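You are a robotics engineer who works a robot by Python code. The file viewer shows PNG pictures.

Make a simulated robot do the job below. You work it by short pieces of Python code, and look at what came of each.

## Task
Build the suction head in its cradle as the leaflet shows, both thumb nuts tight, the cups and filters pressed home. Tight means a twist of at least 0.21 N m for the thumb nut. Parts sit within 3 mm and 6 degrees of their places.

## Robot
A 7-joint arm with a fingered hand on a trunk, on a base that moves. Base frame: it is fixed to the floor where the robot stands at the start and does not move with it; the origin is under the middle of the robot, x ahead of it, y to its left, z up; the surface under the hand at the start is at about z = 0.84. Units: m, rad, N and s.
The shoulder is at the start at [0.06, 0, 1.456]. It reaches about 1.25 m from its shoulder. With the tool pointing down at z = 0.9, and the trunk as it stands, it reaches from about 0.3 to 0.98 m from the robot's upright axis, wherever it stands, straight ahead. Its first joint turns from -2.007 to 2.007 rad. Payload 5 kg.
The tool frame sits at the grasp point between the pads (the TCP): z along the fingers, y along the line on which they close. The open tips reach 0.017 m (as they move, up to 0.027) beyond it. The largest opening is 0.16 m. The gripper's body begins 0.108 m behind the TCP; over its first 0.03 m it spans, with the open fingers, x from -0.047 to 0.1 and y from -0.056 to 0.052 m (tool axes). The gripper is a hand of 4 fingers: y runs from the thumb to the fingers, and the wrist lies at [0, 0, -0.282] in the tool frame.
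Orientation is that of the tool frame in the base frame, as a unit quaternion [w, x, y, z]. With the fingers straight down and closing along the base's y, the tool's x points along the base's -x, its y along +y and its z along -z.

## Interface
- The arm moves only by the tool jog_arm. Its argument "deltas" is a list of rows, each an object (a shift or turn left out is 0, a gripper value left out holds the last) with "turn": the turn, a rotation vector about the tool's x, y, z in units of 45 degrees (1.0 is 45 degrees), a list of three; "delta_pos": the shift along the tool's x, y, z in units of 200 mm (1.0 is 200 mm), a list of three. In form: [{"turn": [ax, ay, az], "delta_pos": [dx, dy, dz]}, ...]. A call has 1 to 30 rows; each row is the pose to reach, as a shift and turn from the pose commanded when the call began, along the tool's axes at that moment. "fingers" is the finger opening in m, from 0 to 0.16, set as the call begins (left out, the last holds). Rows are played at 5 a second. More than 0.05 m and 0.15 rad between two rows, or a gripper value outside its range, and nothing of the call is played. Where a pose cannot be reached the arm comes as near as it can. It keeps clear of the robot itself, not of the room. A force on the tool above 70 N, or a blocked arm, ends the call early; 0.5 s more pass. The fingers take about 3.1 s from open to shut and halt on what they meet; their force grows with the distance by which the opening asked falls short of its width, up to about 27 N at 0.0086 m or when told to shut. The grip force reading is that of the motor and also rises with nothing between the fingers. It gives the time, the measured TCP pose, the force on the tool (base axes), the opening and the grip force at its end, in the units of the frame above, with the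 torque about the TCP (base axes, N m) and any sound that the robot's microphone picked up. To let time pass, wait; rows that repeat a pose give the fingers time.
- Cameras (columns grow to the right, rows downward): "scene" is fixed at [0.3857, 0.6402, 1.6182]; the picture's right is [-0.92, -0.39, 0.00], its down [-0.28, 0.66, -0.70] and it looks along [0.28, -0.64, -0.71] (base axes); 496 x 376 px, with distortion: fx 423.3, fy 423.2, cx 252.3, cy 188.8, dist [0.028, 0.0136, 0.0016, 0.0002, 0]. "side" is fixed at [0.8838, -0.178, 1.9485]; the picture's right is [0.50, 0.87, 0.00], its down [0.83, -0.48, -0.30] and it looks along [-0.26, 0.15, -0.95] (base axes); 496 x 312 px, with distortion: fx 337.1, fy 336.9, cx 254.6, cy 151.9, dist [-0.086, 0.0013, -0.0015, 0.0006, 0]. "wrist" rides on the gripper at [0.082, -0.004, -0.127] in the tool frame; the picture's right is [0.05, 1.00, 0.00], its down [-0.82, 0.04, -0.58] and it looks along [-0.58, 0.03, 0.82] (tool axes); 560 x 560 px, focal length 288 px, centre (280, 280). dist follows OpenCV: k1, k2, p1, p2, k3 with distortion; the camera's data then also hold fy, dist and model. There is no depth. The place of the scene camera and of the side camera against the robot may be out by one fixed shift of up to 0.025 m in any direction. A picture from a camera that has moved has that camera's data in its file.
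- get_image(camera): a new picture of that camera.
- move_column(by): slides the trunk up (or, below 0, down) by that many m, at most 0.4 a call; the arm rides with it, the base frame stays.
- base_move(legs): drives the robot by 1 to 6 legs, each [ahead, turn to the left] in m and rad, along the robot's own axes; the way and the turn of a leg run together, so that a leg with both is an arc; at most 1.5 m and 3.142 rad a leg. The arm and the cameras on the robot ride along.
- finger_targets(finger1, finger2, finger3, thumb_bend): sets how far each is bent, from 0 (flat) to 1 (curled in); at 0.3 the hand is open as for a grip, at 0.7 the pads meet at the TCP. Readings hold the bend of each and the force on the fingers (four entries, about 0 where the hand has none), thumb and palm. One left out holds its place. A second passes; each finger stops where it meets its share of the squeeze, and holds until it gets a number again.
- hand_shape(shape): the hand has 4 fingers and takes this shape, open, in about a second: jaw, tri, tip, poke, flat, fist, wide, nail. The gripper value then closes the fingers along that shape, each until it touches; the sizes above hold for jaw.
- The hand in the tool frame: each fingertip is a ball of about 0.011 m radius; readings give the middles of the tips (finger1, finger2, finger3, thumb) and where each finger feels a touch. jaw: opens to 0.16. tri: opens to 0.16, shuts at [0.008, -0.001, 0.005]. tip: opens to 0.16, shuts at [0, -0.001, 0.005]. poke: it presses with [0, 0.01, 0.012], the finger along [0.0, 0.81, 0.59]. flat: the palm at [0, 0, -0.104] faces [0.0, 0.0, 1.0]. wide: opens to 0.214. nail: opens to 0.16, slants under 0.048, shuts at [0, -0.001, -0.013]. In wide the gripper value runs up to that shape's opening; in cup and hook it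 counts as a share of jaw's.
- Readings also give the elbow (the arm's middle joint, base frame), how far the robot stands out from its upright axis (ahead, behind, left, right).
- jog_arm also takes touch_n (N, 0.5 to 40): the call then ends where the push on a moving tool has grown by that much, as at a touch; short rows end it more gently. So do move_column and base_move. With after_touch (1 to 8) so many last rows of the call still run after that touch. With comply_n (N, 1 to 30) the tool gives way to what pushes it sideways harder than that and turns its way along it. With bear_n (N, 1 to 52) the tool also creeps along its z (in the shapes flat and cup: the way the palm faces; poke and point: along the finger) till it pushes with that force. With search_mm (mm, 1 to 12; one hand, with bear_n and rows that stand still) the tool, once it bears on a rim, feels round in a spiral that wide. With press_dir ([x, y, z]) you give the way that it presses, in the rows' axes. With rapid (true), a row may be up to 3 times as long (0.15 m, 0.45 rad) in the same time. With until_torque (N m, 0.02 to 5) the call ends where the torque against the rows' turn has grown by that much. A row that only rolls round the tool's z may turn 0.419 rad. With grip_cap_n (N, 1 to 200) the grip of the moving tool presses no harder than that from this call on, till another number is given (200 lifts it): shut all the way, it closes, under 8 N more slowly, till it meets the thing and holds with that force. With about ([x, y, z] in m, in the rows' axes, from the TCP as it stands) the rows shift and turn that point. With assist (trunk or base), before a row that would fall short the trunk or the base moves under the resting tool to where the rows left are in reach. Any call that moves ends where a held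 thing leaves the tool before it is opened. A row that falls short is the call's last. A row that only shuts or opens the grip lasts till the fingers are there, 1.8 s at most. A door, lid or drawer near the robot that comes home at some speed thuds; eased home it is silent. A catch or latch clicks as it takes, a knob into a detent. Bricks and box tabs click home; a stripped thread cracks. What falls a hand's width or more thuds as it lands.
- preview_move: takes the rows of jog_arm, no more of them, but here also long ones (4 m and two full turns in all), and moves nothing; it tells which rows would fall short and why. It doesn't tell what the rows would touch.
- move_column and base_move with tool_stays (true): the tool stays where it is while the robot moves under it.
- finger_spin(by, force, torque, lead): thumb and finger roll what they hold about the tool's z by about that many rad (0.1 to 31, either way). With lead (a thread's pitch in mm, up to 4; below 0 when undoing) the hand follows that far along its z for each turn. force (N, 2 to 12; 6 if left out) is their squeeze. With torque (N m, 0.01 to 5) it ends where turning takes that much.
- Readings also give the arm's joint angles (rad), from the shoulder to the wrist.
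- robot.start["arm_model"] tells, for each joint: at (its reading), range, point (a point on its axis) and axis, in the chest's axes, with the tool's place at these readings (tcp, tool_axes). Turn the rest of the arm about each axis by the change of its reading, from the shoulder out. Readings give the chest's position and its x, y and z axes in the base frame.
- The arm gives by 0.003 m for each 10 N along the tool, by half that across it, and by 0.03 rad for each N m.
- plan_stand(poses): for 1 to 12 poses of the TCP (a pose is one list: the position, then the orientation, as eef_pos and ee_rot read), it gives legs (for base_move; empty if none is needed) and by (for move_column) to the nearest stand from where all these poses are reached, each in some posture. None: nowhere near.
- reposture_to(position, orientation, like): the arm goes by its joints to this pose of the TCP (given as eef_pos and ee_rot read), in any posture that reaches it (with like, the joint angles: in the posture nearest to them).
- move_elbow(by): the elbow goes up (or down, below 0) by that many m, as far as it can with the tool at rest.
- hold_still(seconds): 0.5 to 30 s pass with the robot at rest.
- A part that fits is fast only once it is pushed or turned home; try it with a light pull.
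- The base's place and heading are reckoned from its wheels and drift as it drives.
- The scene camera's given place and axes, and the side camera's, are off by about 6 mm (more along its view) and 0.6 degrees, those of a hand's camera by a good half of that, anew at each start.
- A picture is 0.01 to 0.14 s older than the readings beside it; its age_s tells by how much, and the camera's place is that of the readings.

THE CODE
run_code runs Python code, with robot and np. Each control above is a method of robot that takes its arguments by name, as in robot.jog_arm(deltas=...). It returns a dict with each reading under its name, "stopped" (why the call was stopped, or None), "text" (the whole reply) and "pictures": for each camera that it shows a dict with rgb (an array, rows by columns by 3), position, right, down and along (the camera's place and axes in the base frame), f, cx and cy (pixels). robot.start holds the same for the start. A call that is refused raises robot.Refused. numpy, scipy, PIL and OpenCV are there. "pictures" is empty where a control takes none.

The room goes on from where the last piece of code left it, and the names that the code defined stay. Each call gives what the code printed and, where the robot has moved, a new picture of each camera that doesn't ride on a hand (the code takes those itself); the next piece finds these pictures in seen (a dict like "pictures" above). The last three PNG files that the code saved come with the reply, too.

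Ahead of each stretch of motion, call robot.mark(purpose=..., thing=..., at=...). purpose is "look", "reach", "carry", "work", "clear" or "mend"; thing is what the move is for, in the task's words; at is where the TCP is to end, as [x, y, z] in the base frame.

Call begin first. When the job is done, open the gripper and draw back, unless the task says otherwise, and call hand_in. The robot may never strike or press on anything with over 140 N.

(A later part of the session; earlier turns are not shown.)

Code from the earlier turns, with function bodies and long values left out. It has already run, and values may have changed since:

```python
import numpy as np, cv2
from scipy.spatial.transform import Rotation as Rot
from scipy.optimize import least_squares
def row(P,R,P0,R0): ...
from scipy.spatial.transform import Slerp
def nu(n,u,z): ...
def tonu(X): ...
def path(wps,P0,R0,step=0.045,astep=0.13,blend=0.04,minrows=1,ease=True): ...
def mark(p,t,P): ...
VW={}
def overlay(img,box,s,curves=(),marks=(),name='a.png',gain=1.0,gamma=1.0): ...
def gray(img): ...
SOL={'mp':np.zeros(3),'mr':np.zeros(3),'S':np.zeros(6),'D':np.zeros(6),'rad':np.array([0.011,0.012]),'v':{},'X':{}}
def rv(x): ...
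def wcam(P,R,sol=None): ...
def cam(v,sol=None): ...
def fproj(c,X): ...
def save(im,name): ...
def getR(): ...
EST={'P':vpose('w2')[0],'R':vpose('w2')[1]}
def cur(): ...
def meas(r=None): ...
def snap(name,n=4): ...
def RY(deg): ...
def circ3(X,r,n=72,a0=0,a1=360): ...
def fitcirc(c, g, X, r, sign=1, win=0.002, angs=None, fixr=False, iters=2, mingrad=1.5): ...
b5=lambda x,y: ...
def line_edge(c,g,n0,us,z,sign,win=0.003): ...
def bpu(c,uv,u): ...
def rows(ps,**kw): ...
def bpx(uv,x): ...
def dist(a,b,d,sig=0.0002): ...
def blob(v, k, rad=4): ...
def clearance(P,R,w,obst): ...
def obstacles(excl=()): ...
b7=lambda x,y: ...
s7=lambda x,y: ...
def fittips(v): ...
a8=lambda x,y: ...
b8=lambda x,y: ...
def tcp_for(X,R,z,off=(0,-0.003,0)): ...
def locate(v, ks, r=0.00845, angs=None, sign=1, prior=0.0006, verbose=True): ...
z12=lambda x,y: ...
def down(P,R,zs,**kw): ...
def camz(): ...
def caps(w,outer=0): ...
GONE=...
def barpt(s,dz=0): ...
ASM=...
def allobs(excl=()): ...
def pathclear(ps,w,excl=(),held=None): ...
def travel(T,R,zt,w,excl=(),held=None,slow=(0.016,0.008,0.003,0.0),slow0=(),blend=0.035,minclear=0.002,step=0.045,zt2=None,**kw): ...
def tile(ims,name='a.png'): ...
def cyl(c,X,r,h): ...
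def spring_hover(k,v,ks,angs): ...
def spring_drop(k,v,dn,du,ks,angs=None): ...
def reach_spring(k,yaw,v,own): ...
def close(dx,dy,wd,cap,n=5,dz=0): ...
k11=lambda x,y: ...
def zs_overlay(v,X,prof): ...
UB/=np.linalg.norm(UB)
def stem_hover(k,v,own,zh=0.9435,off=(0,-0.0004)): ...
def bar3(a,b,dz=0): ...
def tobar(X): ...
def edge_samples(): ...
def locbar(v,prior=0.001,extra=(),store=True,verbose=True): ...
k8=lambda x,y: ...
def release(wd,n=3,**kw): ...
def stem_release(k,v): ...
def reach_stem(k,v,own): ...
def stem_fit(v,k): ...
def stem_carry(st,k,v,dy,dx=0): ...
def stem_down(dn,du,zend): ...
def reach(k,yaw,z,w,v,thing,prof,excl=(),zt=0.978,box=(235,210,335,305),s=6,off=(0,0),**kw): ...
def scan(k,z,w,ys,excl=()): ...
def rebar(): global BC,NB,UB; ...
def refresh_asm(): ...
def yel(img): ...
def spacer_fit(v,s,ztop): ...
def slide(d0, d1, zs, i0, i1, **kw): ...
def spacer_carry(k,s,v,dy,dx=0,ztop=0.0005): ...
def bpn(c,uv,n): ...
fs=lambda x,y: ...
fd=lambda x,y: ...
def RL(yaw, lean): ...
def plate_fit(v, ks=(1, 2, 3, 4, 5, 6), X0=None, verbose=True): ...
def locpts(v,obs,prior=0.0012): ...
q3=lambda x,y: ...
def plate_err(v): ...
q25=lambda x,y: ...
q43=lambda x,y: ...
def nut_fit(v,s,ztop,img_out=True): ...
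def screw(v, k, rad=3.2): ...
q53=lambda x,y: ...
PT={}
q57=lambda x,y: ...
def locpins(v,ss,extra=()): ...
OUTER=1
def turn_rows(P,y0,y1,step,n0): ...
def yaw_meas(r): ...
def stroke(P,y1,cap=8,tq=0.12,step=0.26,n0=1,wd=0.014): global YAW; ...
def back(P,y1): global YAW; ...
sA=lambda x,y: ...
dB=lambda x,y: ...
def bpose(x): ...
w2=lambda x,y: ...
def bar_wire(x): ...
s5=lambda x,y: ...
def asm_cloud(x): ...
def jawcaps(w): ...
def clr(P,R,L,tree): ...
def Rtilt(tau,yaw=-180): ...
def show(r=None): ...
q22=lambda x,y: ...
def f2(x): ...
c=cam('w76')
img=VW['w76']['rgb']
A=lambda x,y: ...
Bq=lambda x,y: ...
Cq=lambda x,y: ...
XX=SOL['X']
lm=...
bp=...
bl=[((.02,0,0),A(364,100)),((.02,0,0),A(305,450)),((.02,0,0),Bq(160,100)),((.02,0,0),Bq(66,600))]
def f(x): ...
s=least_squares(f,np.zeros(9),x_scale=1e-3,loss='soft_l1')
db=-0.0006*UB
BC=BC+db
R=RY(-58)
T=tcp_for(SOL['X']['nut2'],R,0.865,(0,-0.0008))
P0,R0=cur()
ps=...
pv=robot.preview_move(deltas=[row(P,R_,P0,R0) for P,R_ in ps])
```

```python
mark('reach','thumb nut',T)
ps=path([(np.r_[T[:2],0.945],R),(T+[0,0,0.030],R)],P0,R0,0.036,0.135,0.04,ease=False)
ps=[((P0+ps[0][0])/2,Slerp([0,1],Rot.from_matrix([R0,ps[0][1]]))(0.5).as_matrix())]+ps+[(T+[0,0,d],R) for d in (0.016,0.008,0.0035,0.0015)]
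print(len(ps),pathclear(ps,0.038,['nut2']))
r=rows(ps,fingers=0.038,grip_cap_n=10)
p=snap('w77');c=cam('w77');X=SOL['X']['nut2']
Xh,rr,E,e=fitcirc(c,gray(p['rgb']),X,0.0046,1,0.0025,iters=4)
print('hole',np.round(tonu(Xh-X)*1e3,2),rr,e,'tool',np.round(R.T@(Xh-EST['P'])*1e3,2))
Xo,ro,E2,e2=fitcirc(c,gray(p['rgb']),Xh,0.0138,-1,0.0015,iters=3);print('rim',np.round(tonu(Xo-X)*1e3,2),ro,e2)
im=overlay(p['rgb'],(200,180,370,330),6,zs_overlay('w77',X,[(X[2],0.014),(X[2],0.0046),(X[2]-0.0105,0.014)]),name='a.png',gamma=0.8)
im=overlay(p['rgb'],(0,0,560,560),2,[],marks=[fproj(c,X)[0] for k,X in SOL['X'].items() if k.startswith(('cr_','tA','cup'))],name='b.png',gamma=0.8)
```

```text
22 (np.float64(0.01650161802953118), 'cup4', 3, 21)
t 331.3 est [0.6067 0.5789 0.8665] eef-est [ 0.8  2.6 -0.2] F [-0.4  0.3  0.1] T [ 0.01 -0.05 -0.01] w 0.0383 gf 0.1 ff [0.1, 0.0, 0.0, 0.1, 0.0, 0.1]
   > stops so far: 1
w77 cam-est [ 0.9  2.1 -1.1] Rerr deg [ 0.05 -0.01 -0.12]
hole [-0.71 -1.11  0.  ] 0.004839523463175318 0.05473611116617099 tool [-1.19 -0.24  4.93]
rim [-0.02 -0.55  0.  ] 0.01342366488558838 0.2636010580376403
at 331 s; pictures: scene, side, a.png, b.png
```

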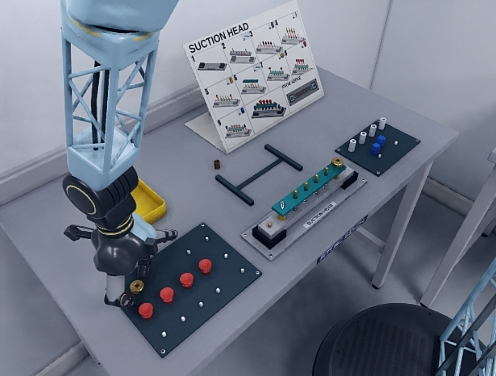

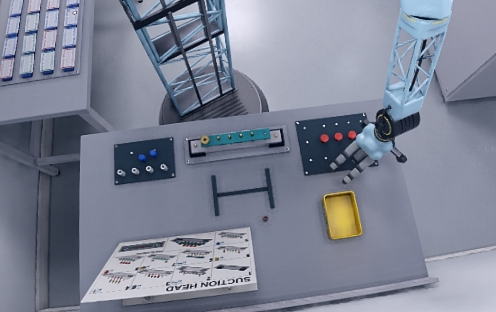

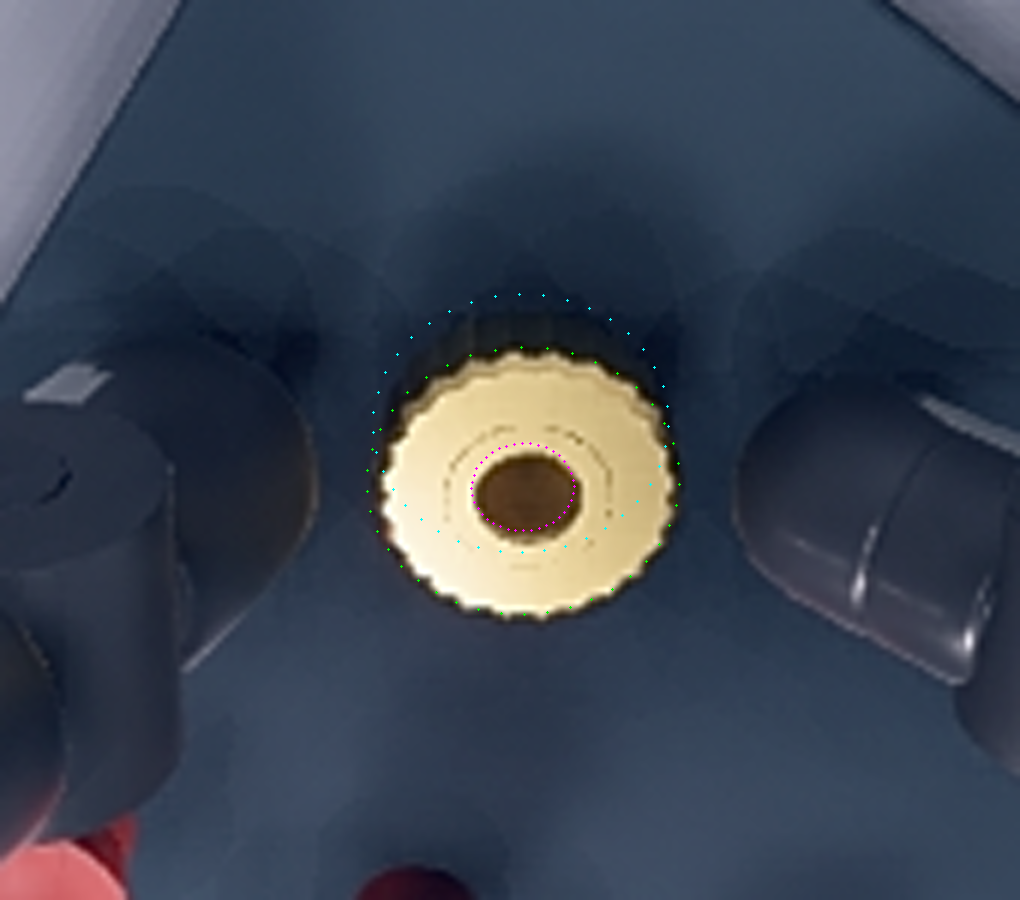

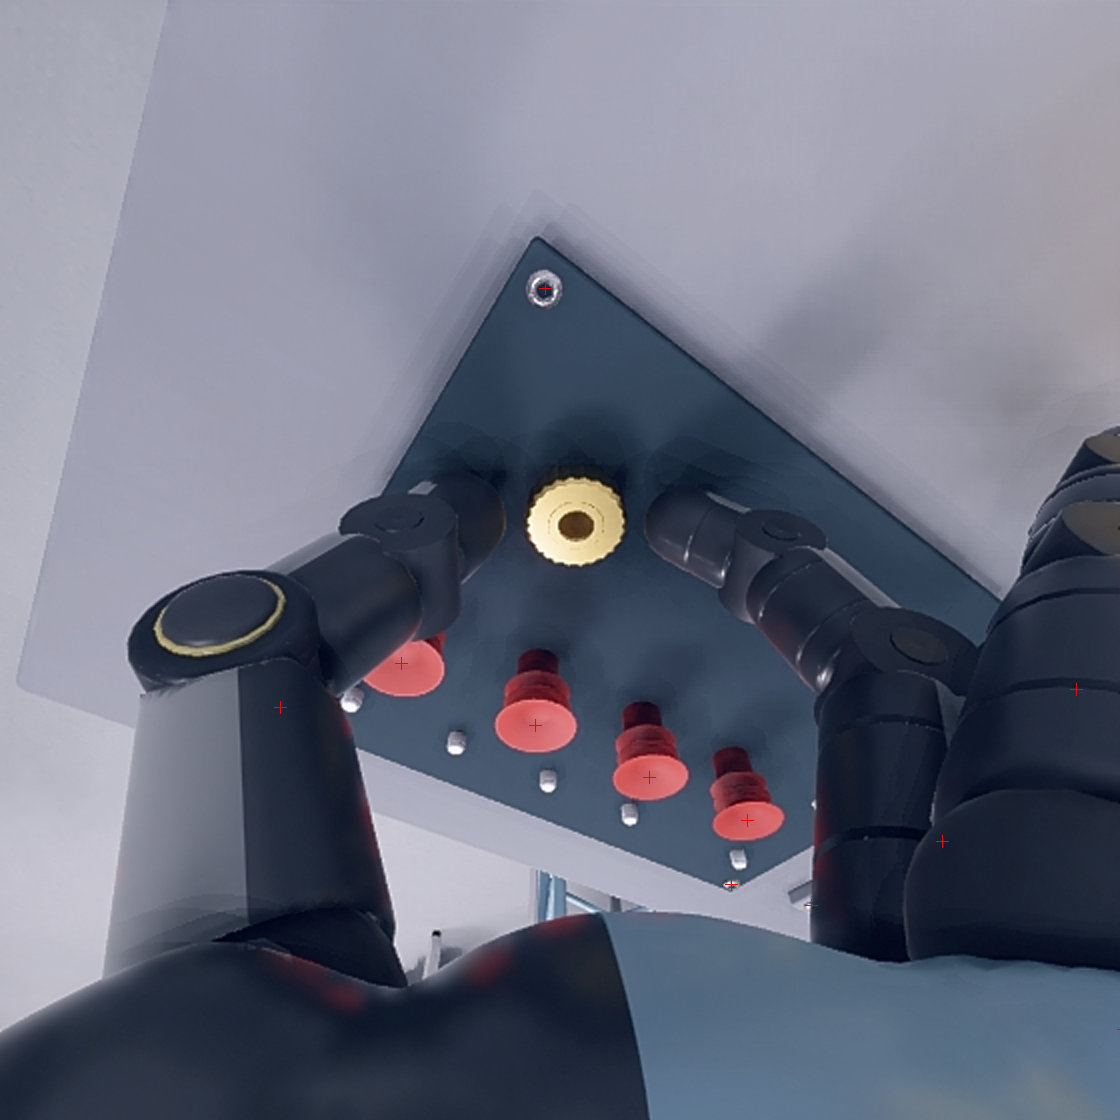

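```python
r=close(-0.0006,0.0002,0.016,10,dz=-0.0013)
print(np.array(r['fingertips']).round(4).tolist())
GONE.add('nut2')
print({k:(np.round(tobar(v[0])*1e3,1).tolist(),v[1]) for k,v in ASM.items() if k[0] in 'PSCs' or k.startswith('nip')})
ob={k:v for k,v in ASM.items() if k in('P1','P2','P3','P4')}
for nm,b in (('L',0.096),('R',-0.096)):
    print(nm,[(y,round(clearance(np.r_[bar3(0,b)[:2],0.937],RY(y),0.035,ob)[0]*1e3,1)) for y in (66,58,50,-50,-58,-66,-114,-122,-128,-232,-238,-245)])
P0,R0=cur();H=bar3(0,0.096)
for ys in ([58,0,-58],[-122,-180,-238]):
    print(robot.preview_move(deltas=[row(np.r_[H[:2],0.96],RY(ys[0]),P0,R0)]+[row(np.r_[H[:2],0.937],RY(y),P0,R0) for y in ys])['text'])
```

```text
t 332.6 est [0.6062 0.5784 0.8652] eef-est [ 0.3  2.6 -0.2] F [-1.4  0.2 -0.3] T [ 0.   -0.01 -0.02] w 0.0256 gf 10.1 ff [0.0, 7.4, 0.1, 0.0, 7.2, 0.1]
   > mean force: [0.15, 0.1, 0.44]
   > touch: [-, [0.0015, 0.0121, 0.0056], -, [-0.0008, -0.0138, 0.004]]
   > stops so far: 1
[[0.0297, 0.1079, -0.002], [-0.0005, 0.021, 0.0055], [-0.0294, 0.1073, -0.0018], [0.0001, -0.024, 0.004]]
{'studL': ([-0.0, 96.6, 49.7], 0.0045), 'studR': ([-0.0, -95.4, 49.7], 0.0045), 'S1': ([0.2, -53.9, 16.6], 0.008), 'nipL': ([-0.2, 134.1, 8.4], 0.004), 'nipR': ([0.4, -133.9, 8.6], 0.004), 'S2': ([0.2, -17.9, 16.6], 0.008), 'S3': ([0.0, 18.1, 16.5], 0.008), 'S4': ([0.0, 54.1, 16.5], 0.008), 'C4': ([0.1, 54.0, 25.6], 0.008), 'P4': ([0.1, 54.0, 55.6], 0.004), 'C3': ([0.2, 17.9, 25.6], 0.008), 'P3': ([0.2, 17.9, 55.6], 0.004), 'C2': ([0.3, -18.1, 25.6], 0.008), 'P2': ([0.3, -18.1, 55.6], 0.004), 'C1': ([0.4, -54.1, 25.6], 0.008), 'P1': ([0.4, -54.1, 55.6], 0.004), 'spR': ([0.0, -95.5, 27.9], 0.009), 'spL': ([-0.0, 96.5, 27.9], 0.009)}
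L [(66, np.float64(1.2)), (58, np.float64(5.9)), (50, np.float64(10.5)), (-50, np.float64(12.1)), (-58, np.float64(7.7)), (-66, np.float64(2.8)), (-114, np.float64(2.0)), (-122, np.float64(7.5)), (-128, np.float64(10.8)), (-232, np.float64(9.6)), (-238, np.float64(6.1)), (-245, np.float64(2.0))]
R [(66, np.float64(1.5)), (58, np.float64(7.0)), (50, np.float64(11.5)), (-50, np.float64(11.0)), (-58, np.float64(6.4)), (-66, np.float64(1.7)), (-114, np.float64(0.8)), (-122, np.float64(5.4)), (-128, np.float64(8.9)), (-232, np.float64(11.3)), (-238, np.float64(8.0)), (-245, np.float64(4.1))]
every row is in reach
fingertips at the last pose, as now bent (base frame): [[0.622, -0.063, 0.937], [0.578, 0.018, 0.931], [0.562, -0.073, 0.938], [0.57, 0.062, 0.932]]
every row is in reach
fingertips at the last pose, as now bent (base frame): [[0.527, 0.14, 0.937], [0.571, 0.06, 0.931], [0.586, 0.15, 0.938], [0.578, 0.015, 0.932]]
at 333 s; pictures: scene, side
```

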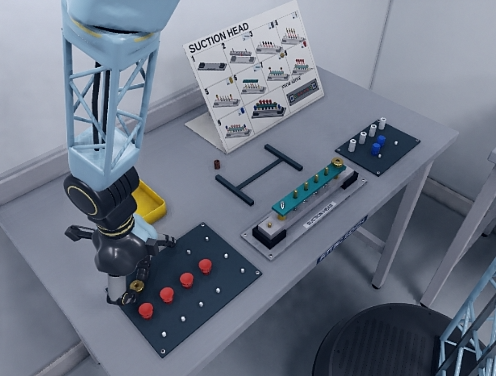

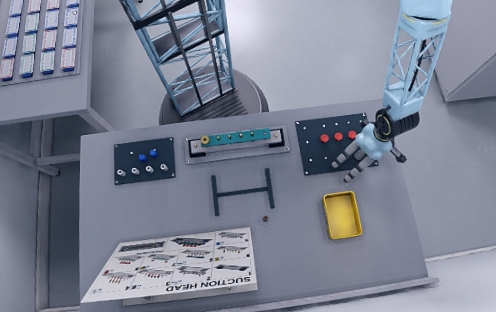

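```python
H=bar3(0,0.096);R=RY(56);T=tcp_for(H,R,0.954,(0,-0.0008))
mark('carry','thumb nut',T)
r=travel(T,R,0.978,0.022,excl=['nut2','studL'],held=(0.014,0.020),slow=(0.012,0.005,0.0),slow0=(0.003,0.009,0.02),blend=0.03)
p=snap('w78')
im=nut_fit('w78',0.096,0.0036);save(im,'a.png')
c=cam('w78')
im=overlay(p['rgb'],(0,0,560,560),2,[fproj(c,bar_wire(np.zeros(6)))],marks=[fproj(c,X)[0] for k,X in SOL['X'].items() if k.startswith(('cr_','tA'))],name='b.png',gamma=0.8)
```

```text
rows 24 clear (np.float64(0.013040681815939625), 'P4', 2, 23)
t 337.9 est [0.5156 0.255  0.954 ] eef-est [ 0.5  1.5 -1.7] F [-0.5  0.3 -0.3] T [-0.    0.01 -0.01] w 0.0252 gf 10.0 ff [0.0, 7.3, 0.0, 0.1, 7.2, 0.1]
   > touch: [-, [0.0006, 0.0135, 0.0046], -, [-0.0009, -0.0147, 0.0038]]
   > stops so far: 1
w78 cam-est [ 1.3  1.5 -1.3] Rerr deg [-0.18  0.29  0.04]
nut hole [ 0.65  0.36 69.  ] 4.89 0.09 rim [ 0.25  0.61 69.  ] 12.47 0.34 tool [ 0.12 -0.13  3.6 ]
at 338 s; pictures: scene, side, a.png, b.png
```

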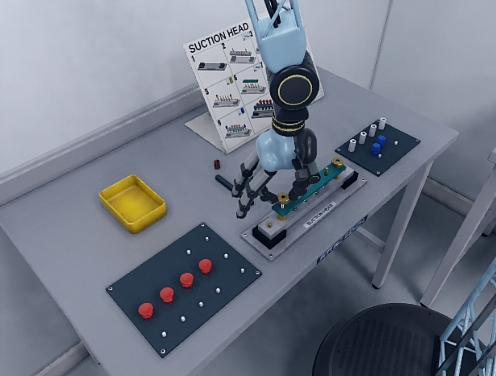

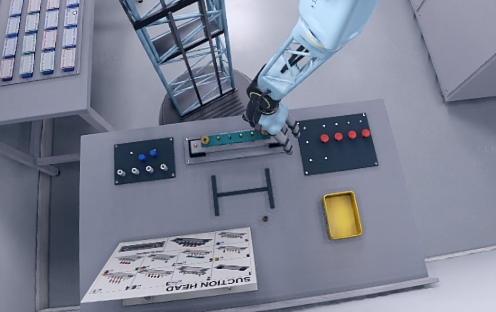

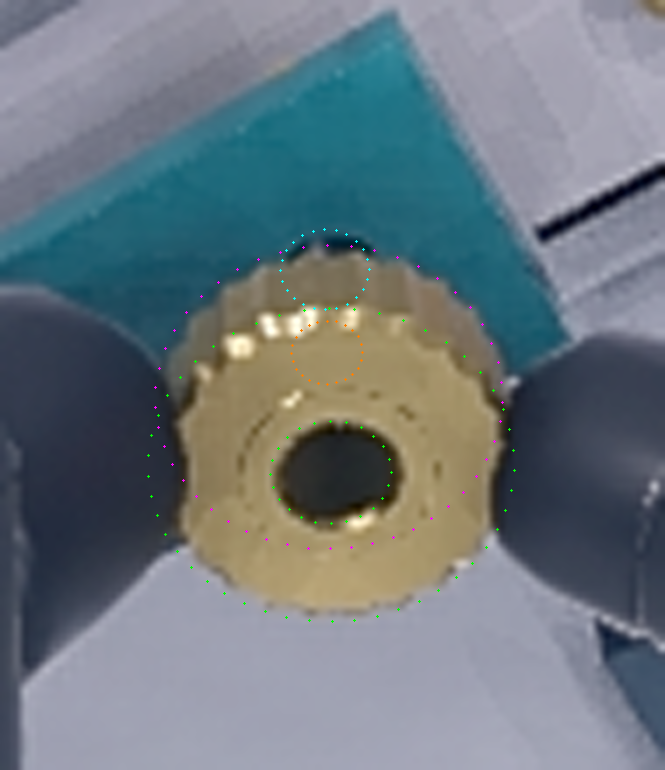

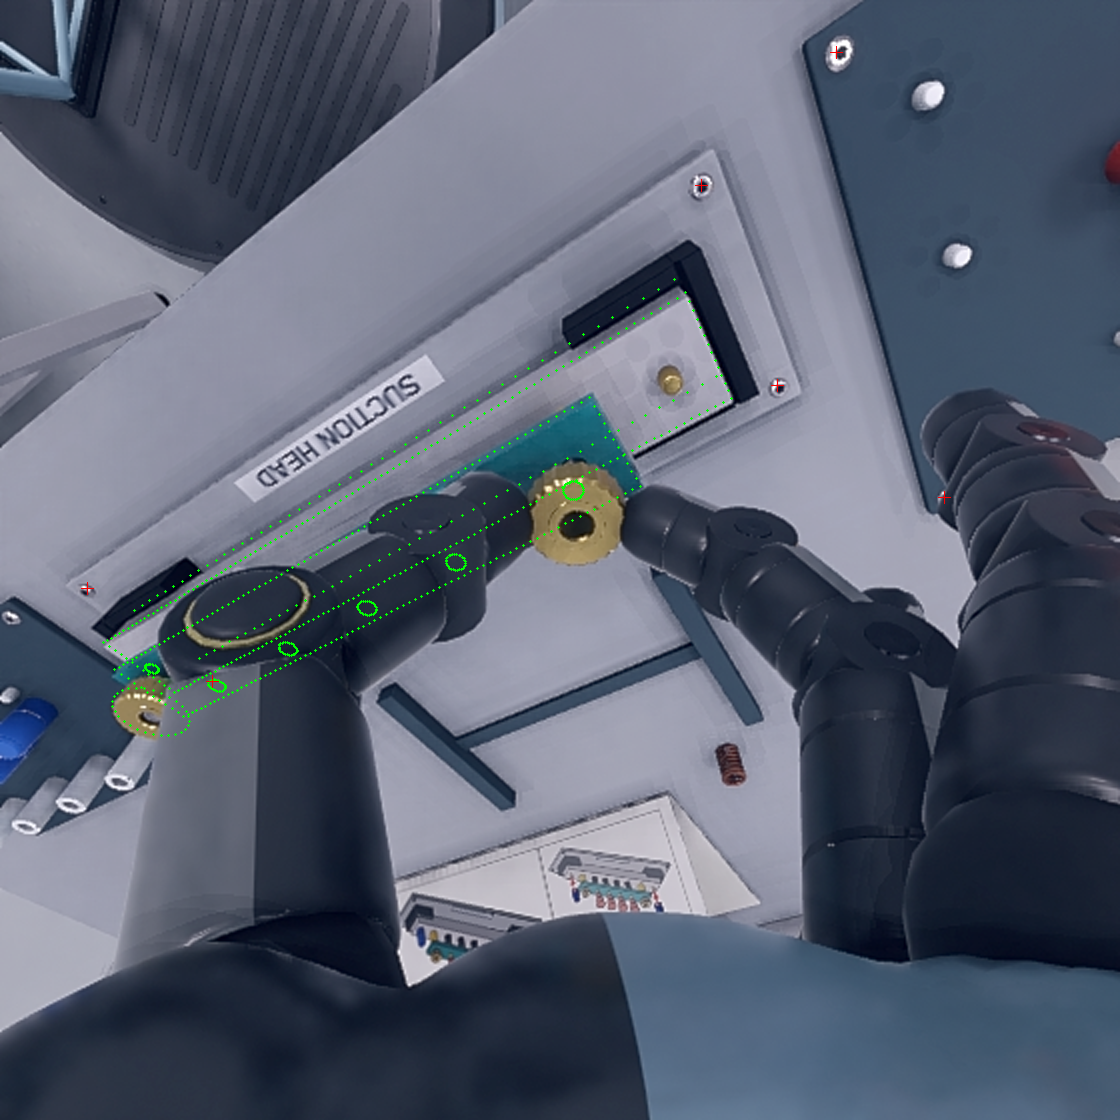

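```python
img=VW['w78']['rgb'];SOL['v']['w78']=np.zeros(6);c=cam('w78')
a=overlay(img,(275,75,405,255),6,[fproj(c,bar_wire(np.zeros(6))),(fproj(c,circ3(bar3(0,.134,.008),.003,20)),1)],marks=[fproj(c,X)[0] for k,X in SOL['X'].items() if k.startswith(('cr_','tA'))],name='b.png',gamma=0.9)
d=locbar('w78')
im=nut_fit('w78',0.096,0.0036);save(im,'a.png')
```

```text
locbar w78 d [-0.89 -0.08 -1.94] before [0. 0. 0.] n 58 ends 45 res 0.09 sd [0.11 0.06 0.14]
nut hole [-0.24  0.27 67.07] 4.89 0.09 rim [-0.64  0.52 67.07] 12.47 0.34 tool [ 0.12 -0.13  3.6 ]
at 338 s; pictures: b.png, a.png
```

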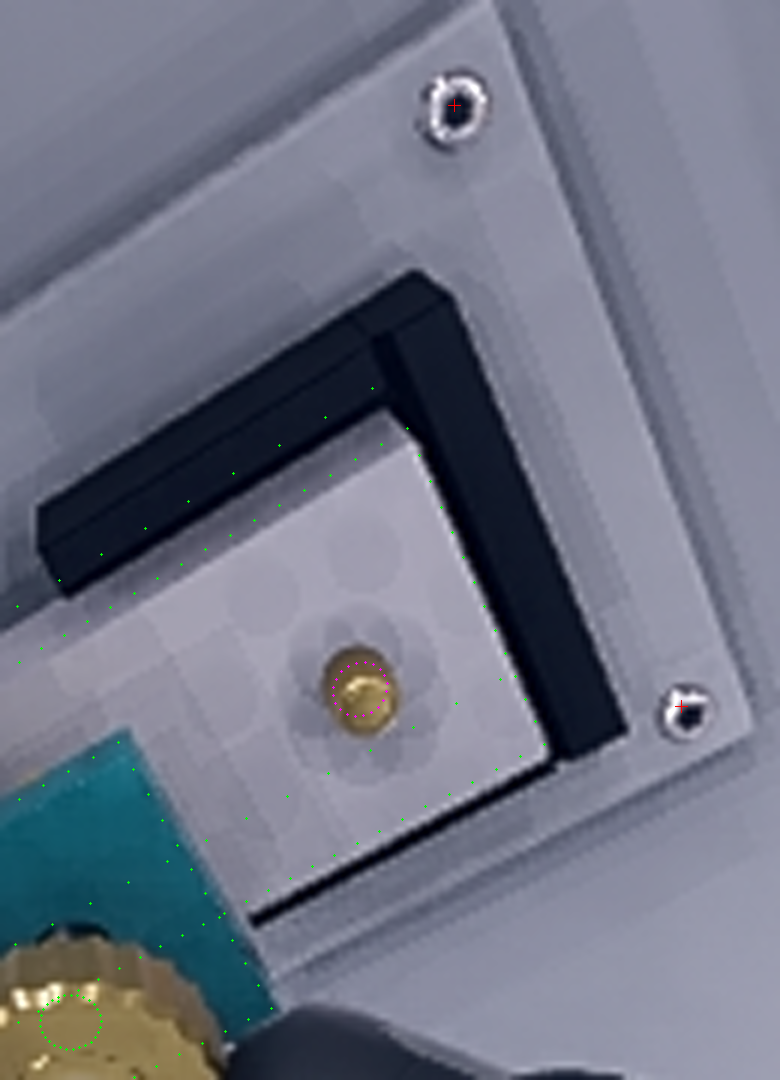

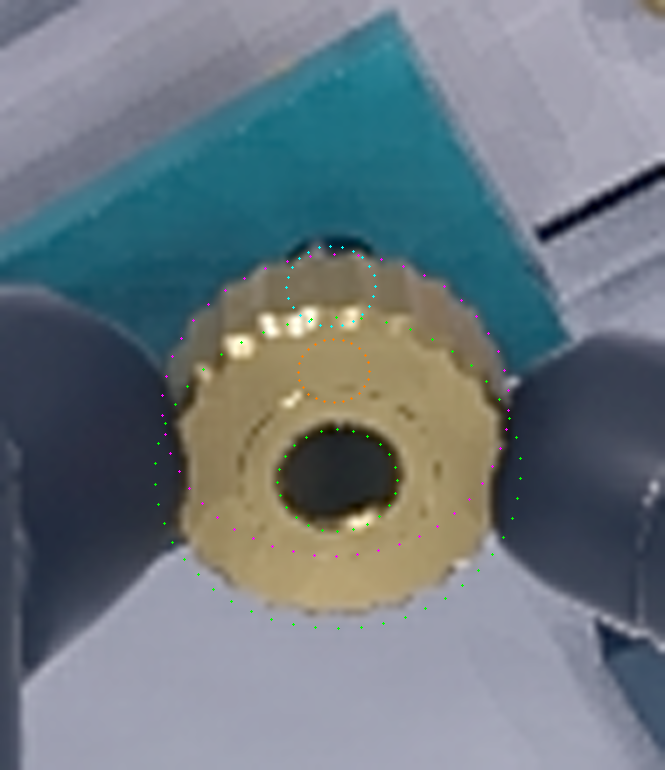

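```python
EST['P']=EST['P']+[0,0,-0.0016]
P0,R0=cur();Pq=P0+nu(0.0002,-0.0003,0)
mark('carry','thumb nut',np.r_[Pq[:2],0.941])
r=down(Pq,R0,list(np.arange(0.9505,0.9384,-0.0015)),touch_n=3)
print(r['stopped'],r['eef_pos'][2])
p=snap('w79');d=locbar('w79')
im=nut_fit('w79',0.096,0.0036);save(im,'a.png')
```

```text
t 340.6 est [0.5176 0.2569 0.9404] eef-est [0. 0. 0.] F [ 0.3 -0.2  1.6] T [ 0.03  0.03 -0.03] w 0.0255 gf 10.1 ff [0.1, 8.2, 0.0, 0.1, 8.6, 0.0]
   > touch: [-, [0.0014, 0.0132, 0.0056], -, [-0.0006, -0.0138, 0.0042]]
   > stops so far: 1
   > stopped in row 9: the force on the tool changed by as much as was asked; the commanded pose now lies on the row's line, as far along as the tool got
stopped in row 9: the force on the tool changed by as much as was asked; the commanded pose now lies on the row's line, as far along as the tool got 0.9404
w79 cam-est [2.  1.6 0.1] Rerr deg [ 0.25 -0.04  0.05]
locbar w79 d [-0.17 -0.24  0.01] before [0. 0. 0.] n 60 ends 46 res 0.09 sd [0.1  0.06 0.12]
nut hole [ 0.85 -0.52 55.42] 4.84 0.05 rim [ 0.44 -0.45 55.42] 12.64 0.29 tool [-0.3  -0.52  3.6 ]
at 341 s; pictures: scene, side, a.png
```

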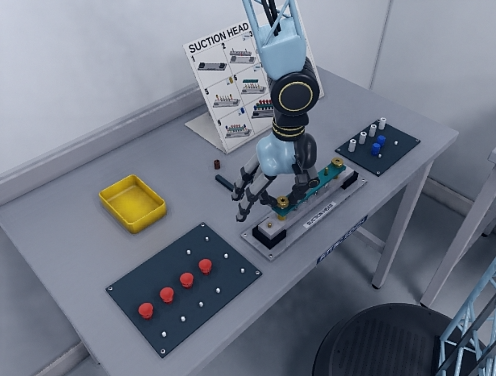

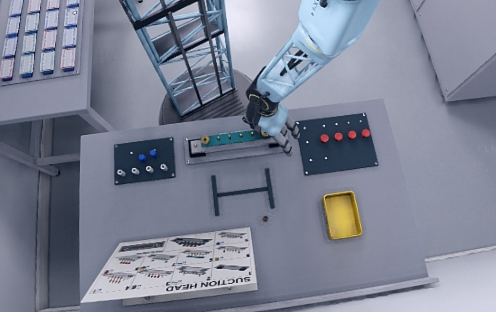

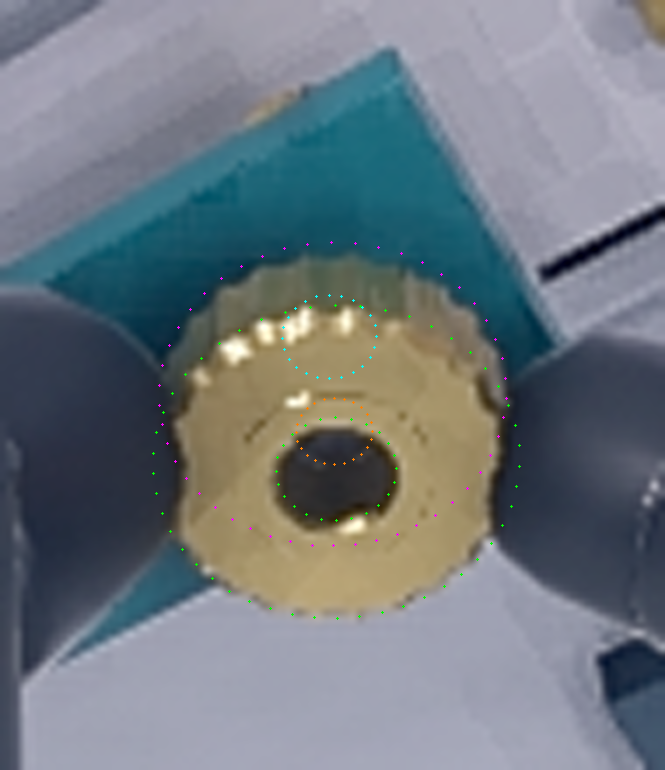

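```python
Pc=np.r_[(H-SOL['v']['w79'][:3])[:2],0.9394];print(tonu(Pc),tonu(EST['P']))
mark('work','thumb nut',Pc)
YAW=56
P0,R0=cur();ys=np.linspace(56,-57,9)[1:]
ps=[(P0+(Pc-P0)*min((i+1)/4,1),RY(y)) for i,y in enumerate(ys)]
r=rows(ps,until_torque=0.12);YAW=-57
assert not r['stopped']
p=snap('w80')
Pc[2]=0.9385
for i in range(2):
    r=back(Pc,56);assert not r['stopped']
    r=stroke(Pc,-57);assert not r['stopped']
p=snap('w81');d=locbar('w81')
def nut_h(v,s):
    c=cam(v);H=bar3(0,s);g=gray(VW[v]['rgb']);best=[]
    X,r_,E,e=fitcirc(c,g,np.r_[H[:2],VW[v]['P'][2]-0.0036],0.0047,1,0.0025,iters=4)
    d=X-c['position'];dh=d[:2];t=(H-c['position'])[:2]@dh/(dh@dh);Q=c['position']+d*t
    return np.round((Q-H)*1e3,2),round(e,2)
print(nut_h('w79',.096),nut_h('w81',.096))
im=nut_fit('w81',0.096,0.0036);save(im,'a.png')
```

```text
[0.5153 0.2546 0.9394] [0.5158 0.2547 0.9404]
t 342.6 est [0.5153 0.2546 0.9394] eef-est [0.1 2.5 0.8] F [0.3 0.  3.6] T [-0.06  0.03  0.03] w 0.0256 gf 10.3 ff [0.0, 9.0, 0.0, 0.0, 8.0, 0.0]
   > touch: [-, [0.0002, 0.0122, 0.0044], -, [0.0001, -0.0136, 0.003]]
   > stops so far: 1
w80 cam-est [-0.3  0.9  0.5] Rerr deg [-0.13  0.13 -0.32]
t 345.1 est [0.5153 0.2546 0.9385] eef-est [ 0.5  3.1 -1.4] F [ 0.  -0.5 -0.1] T [0.01 0.   0.01] w 0.0347 gf 0.1 ff [0.1, 0.1, 0.1, 0.1, 0.1, 0.0]
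   > stops so far: 1
t 348.1 est [0.5153 0.2546 0.9385] eef-est [ 0.5  3.  -1.6] F [ 1.  -1.9  0.1] T [-0.06 -0.    0.08] w 0.0221 gf 8.0 ff [0.0, 8.3, 0.0, 0.0, 6.5, 0.0]
   > touch: [-, [-0.0012, 0.0143, 0.0062], -, [0.0013, -0.0134, 0.0042]]
   > stops so far: 1
yaw -57
t 350.8 est [0.5153 0.2546 0.9385] eef-est [0.8 1.7 0.2] F [ 0.6  0.1 -0.4] T [-0.01 -0.03 -0.02] w 0.0333 gf 0.1 ff [0.0, 0.0, 0.0, 0.0, 0.0, 0.0]
   > stops so far: 1
t 353.8 est [0.5153 0.2546 0.9385] eef-est [ 0.8  1.2 -0.5] F [ 0.5 -1.1  0. ] T [-0.02 -0.01  0.03] w 0.0238 gf 7.4 ff [0.1, 8.2, 0.0, 0.1, 6.5, 0.1]
   > touch: [-, [-0.0005, 0.0138, 0.0064], -, [-0.0001, -0.0138, 0.0033]]
   > stops so far: 1
yaw -57
w81 cam-est [ 1.8  1.5 -0.7] Rerr deg [-0.09  0.27 -0.15]
locbar w81 d [ 0.51 -0.09 -0.21] before [0. 0. 0.] n 49 ends 35 res 0.1 sd [0.43 0.2  1.  ]
(array([-0.05, -0.04, 57.02]), np.float64(0.05)) (array([ 0.05, -0.16, 54.88]), np.float64(0.1))
nut hole [-0.68 -0.77 53.29] 4.53 0.1 rim [-1.09 -0.4  53.29] 13.81 0.26 tool [-1.77 -0.51  3.61]
at 354 s; pictures: scene, side, a.png
```

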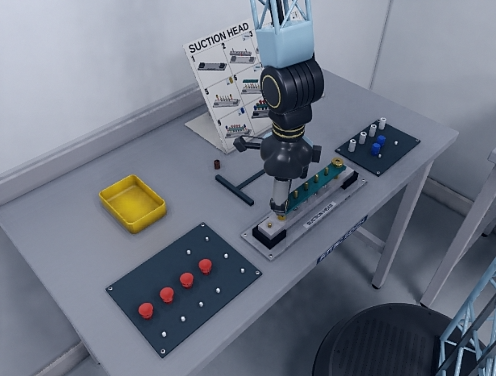

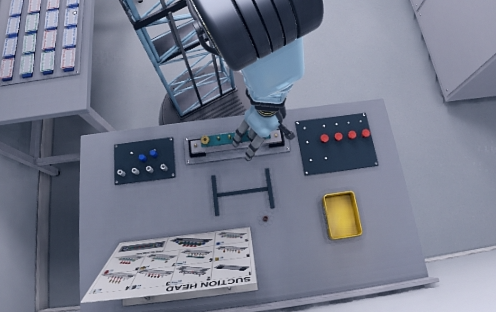

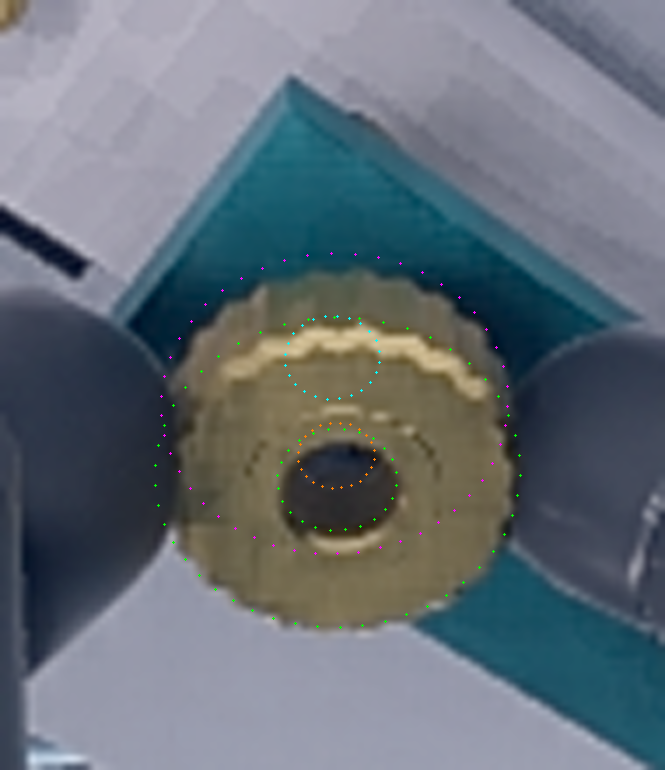

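```python
import io,contextlib
def quiet(f,*a,**k):
    with contextlib.redirect_stdout(io.StringIO()): return f(*a,**k)
def brief(r):
    print('t',r['t'],'Tz',round(r['torque'][2],2),'F',np.round(tonu(np.array(r['contact_force'])),1),'w',r['gripper_width'],'gf',r['gripper_force'],'ff',r['finger forces'],'z',r['eef_pos'][2],'yaw',round(YAW,1),(r['stopped'] or '')[:45])
for i in range(6):
    Pc[2]=max(Pc[2]-0.0004,0.9372)
    r=quiet(back,Pc,56);assert not r['stopped']
    r=quiet(stroke,Pc,-57);brief(r)
    if r['stopped'] or r['torque'][2]>0.1 or np.linalg.norm(r['contact_force'][:2])>4: break
p=snap('w82');d=locbar('w82');print(nut_h('w82',.096))
im=nut_fit('w82',0.096,0.0036);save(im,'a.png')
```

```text
t 359.3 Tz 0.03 F [ 0.8 -1.6 -0.3] w 0.022 gf 8.3 ff [0.0, 7.5, 0.0, 0.0, 5.8, 0.0] z 0.9382 yaw -57 
t 364.9 Tz 0.01 F [ 1.  -0.9  0.7] w 0.0218 gf 8.2 ff [0.0, 7.9, 0.0, 0.1, 7.2, 0.0] z 0.937 yaw -57 
t 370.5 Tz 0.01 F [-0.   0.3 -0.4] w 0.0184 gf 8.3 ff [0.0, 7.8, 0.1, 0.1, 7.0, 0.0] z 0.9369 yaw -57 
t 376.2 Tz 0.04 F [ 1.2 -0.8  0.2] w 0.0201 gf 8.5 ff [0.1, 7.4, 0.0, 0.0, 5.5, 0.0] z 0.9369 yaw -57 
t 381.9 Tz 0.03 F [-1.   0.6 -0.4] w 0.0228 gf 8.0 ff [0.1, 6.7, 0.0, 0.0, 7.4, 0.0] z 0.9363 yaw -57 
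t 387.5 Tz -0.04 F [-1.2  1.3 -0.5] w 0.0201 gf 7.5 ff [0.1, 6.3, 0.1, 0.1, 7.9, 0.0] z 0.9371 yaw -57 
w82 cam-est [0.3 1.7 0. ] Rerr deg [-0.16  0.34 -0.02]
locbar w82 d [ 0.53 -0.5  -0.21] before [0. 0. 0.] n 49 ends 35 res 0.12 sd [0.42 0.2  0.99]
(array([ 0.06, -0.21, 52.82]), np.float64(0.1))
nut hole [-0.27 -0.5  51.99] 4.45 0.09 rim [-0.79  0.04 51.99] 13.71 0.27 tool [-1.05 -1.06  3.61]
at 387 s; pictures: scene, side, a.png
```

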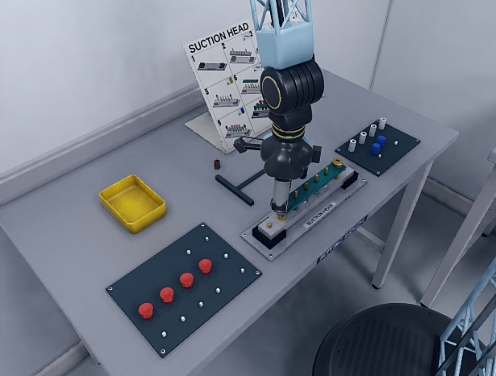

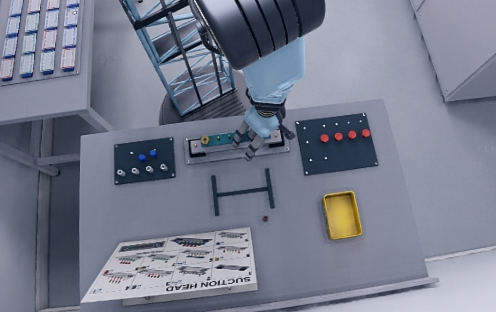

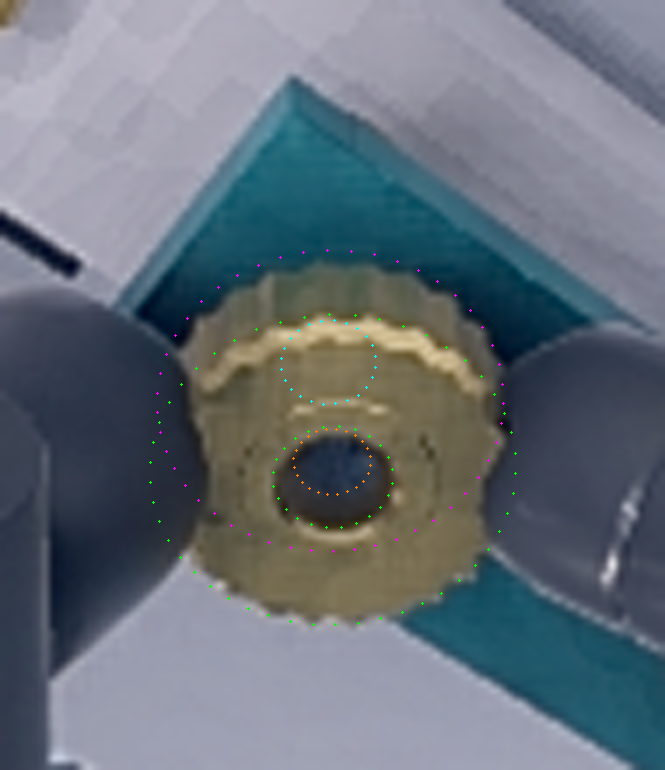

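```python
Pc=Pc+nu(-0.0003,0.0002,0)
for i in range(6):
    Pc[2]=max(Pc[2]-0.0003,0.9365)
    r=quiet(back,Pc,56);assert not r['stopped']
    r=quiet(stroke,Pc,-57);brief(r)
    if r['stopped'] or r['torque'][2]>0.085 or np.linalg.norm(r['contact_force'][:2])>4: break
p=snap('w83');d=locbar('w83');print(nut_h('w83',.096))
im=nut_fit('w83',0.096,0.0036);save(im,'a.png')
```

```text
t 393.0 Tz 0.04 F [ 1.1  0.2 -0.6] w 0.0187 gf 8.2 ff [0.1, 6.4, 0.1, 0.1, 6.6, 0.0] z 0.9352 yaw -57 
t 398.6 Tz 0.03 F [ 2.  -1.8  0.2] w 0.0193 gf 7.9 ff [0.0, 6.5, 0.0, 0.1, 4.4, 0.1] z 0.9347 yaw -57 
t 404.1 Tz 0.0 F [ 1.9 -2.1 -1.2] w 0.0225 gf 7.5 ff [0.0, 6.5, 0.1, 0.0, 3.5, 0.1] z 0.9361 yaw -57 
t 409.7 Tz -0.04 F [-0.8 -2.3  0. ] w 0.0184 gf 4.6 ff [0.0, 7.3, 0.1, 0.0, 5.2, 0.0] z 0.9358 yaw -57 
t 415.6 Tz 0.11 F [ 1.1 -1.1  0.5] w 0.0203 gf 7.5 ff [0.0, 8.7, 0.0, 0.0, 7.9, 0.0] z 0.9354 yaw -56.6 stopped in row 9: the torque grew by the amou
w83 cam-est [0.8 1.9 0.4] Rerr deg [ 0.08 -0.27 -0.08]
locbar w83 d [ 0.77 -0.34 -0.28] before [0. 0. 0.] n 49 ends 35 res 0.09 sd [0.45 0.21 1.08]
(array([ 0.07, -0.24, 50.93]), np.float64(0.09))
nut hole [ 0.3  -0.08 51.22] 4.36 0.1 rim [ 1.19 -0.28 51.22] 13.47 0.22 tool [0.23 0.61 3.6 ]
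at 416 s; pictures: scene, side, a.png
```

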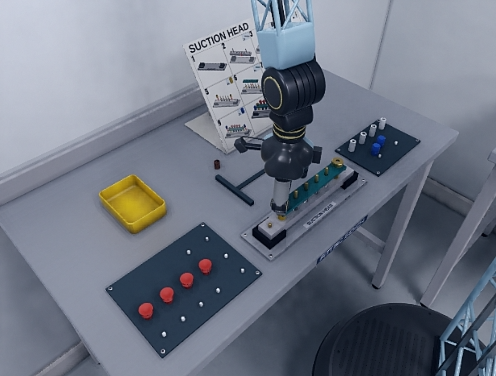

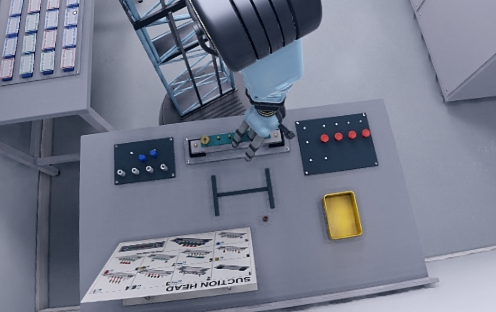

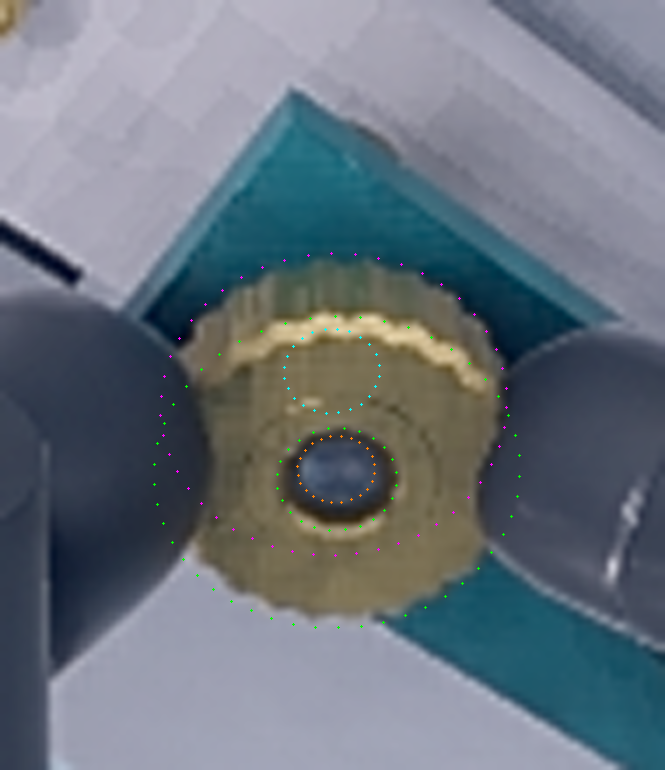

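```python
Pc[2]=0.9362
r=quiet(back,Pc,48);brief(r)
def tstep(P,y1,cap,tq,n0=0,step=0.15):
    global YAW
    r=quiet(rows,turn_rows(P,YAW,y1,step,n0),fingers=0.009,grip_cap_n=cap,until_torque=tq)
    if r['stopped']: YAW=(YAW+y1)/2;YAW=yaw_meas(r);EST['P']=P.copy();EST['R']=RY(YAW)
    else: YAW=y1
    brief(r);print('    ',r.get('touch'),np.round(np.array(r['fingertips'])[[1,3]]*1e3,1).tolist());return r
ims=[]
def shot(n):
    p=quiet(snap,n);ims.append(overlay(p['rgb'],(250,220,325,295),5,[],name=None,gamma=0.7))
r=tstep(Pc,26,13,0.24,n0=2);shot('w84')
for i,y in enumerate((4,-18)):
    if r['stopped'] or r['torque'][2]>0.26 or np.linalg.norm(r['contact_force'][:2])>2.8: break
    r=tstep(Pc,y,13,0.12);shot('w8%d'%(5+i))
tile(ims,'a.png')
```

```text
t 418.4 Tz -0.06 F [-0.9 -0.2  0.8] w 0.0344 gf 0.2 ff [0.1, 0.0, 0.0, 0.0, 0.0, 0.1] z 0.9363 yaw 48 
t 420.6 Tz 0.03 F [-0.7 -0.4 -0.5] w 0.0191 gf 5.2 ff [0.0, 4.3, 0.0, 0.1, 5.0, 0.0] z 0.9354 yaw 26 
     [None, [-0.0016, 0.0138, 0.0066], None, [0.0012, -0.0138, 0.0042]] [[0.8, 19.1, 6.2], [0.1, -20.7, 4.3]]
t 421.7 Tz 0.08 F [-0.7 -0.3 -0.1] w 0.0182 gf 9.1 ff [0.0, 4.8, 0.1, 0.1, 5.1, 0.1] z 0.935 yaw 4 
     [None, [0.0008, 0.0123, 0.0055], None, [-0.0003, -0.0145, 0.004]] [[-0.1, 18.6, 5.8], [0.1, -20.7, 4.3]]
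t 422.7 Tz 0.09 F [0.2 3.8 1.1] w 0.0183 gf 12.8 ff [0.0, 12.3, 0.0, 0.1, 12.0, 0.1] z 0.9369 yaw -18 
     [None, [-0.0014, 0.0134, 0.006], None, [-0.0023, -0.0143, 0.0039]] [[-0.1, 18.6, 5.8], [0.1, -20.7, 4.3]]
at 423 s; pictures: scene, side, a.png
```

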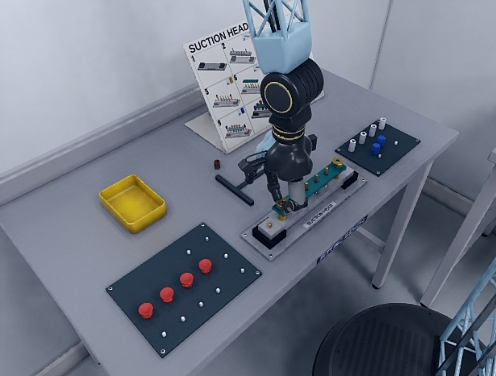

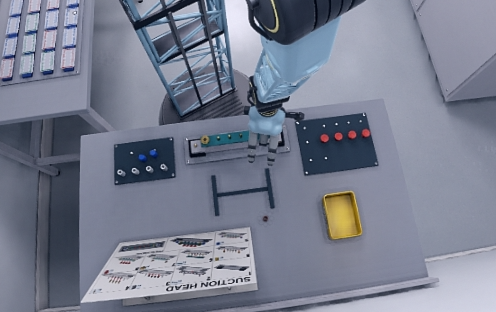

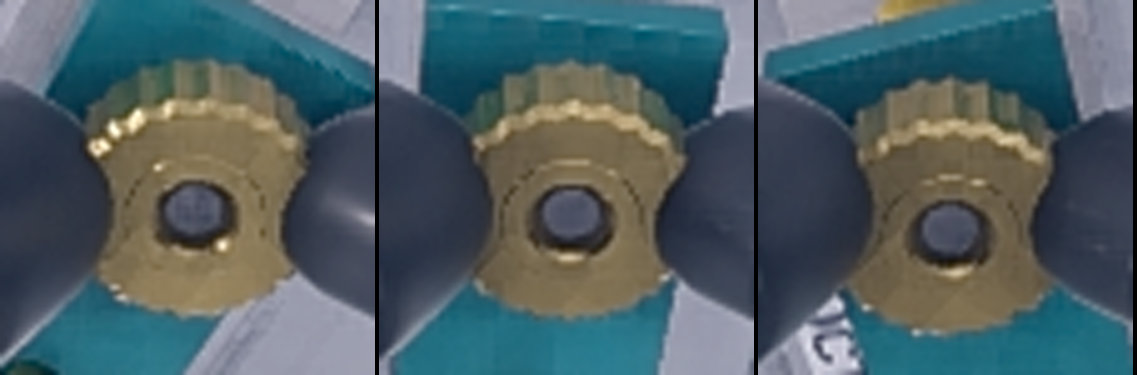

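```python
rs=[robot.get_image(camera='wrist') for i in range(8)]
print(rs[0].keys());print(rs[0]['text'])
print([ (r_.get('t'),r_.get('torque')) for r_ in rs])
d=locbar('w86');print(nut_h('w86',.096));d=locbar('w85');print(nut_h('w85',.096));d=locbar('w84');print(nut_h('w84',.096))
c=cam('w86')
im=overlay(VW['w86']['rgb'],(150,40,420,330),4,[fproj(c,bar_wire(np.zeros(6)))],marks=[fproj(c,X)[0] for k,X in SOL['X'].items() if k.startswith(('cr_','tA'))],name='b.png',gamma=0.8)
```

```text
dict_keys(['stopped', 'text', 'taken', 'pictures'])
taken
[(None, None), (None, None), (None, None), (None, None), (None, None), (None, None), (None, None), (None, None)]
locbar w86 d [ 0.91 -0.04 -1.4 ] before [0. 0. 0.] n 58 ends 2 res 0.12 sd [0.34 0.76 0.38]
(array([ 0.4 , -0.28, 53.13]), np.float64(0.1))
locbar w85 d [ 0.4   0.16 -0.35] before [0. 0. 0.] n 33 ends 1 res 0.1 sd [0.3  0.73 0.39]
(array([ 0.18, -0.04, 51.9 ]), np.float64(0.15))
locbar w84 d [-0.09  0.   -0.03] before [0. 0. 0.] n 15 ends 0 res 0.1 sd [0.5  0.93 0.95]
(array([ 0.34,  0.06, 50.81]), np.float64(0.1))
at 423 s; pictures: b.png
```

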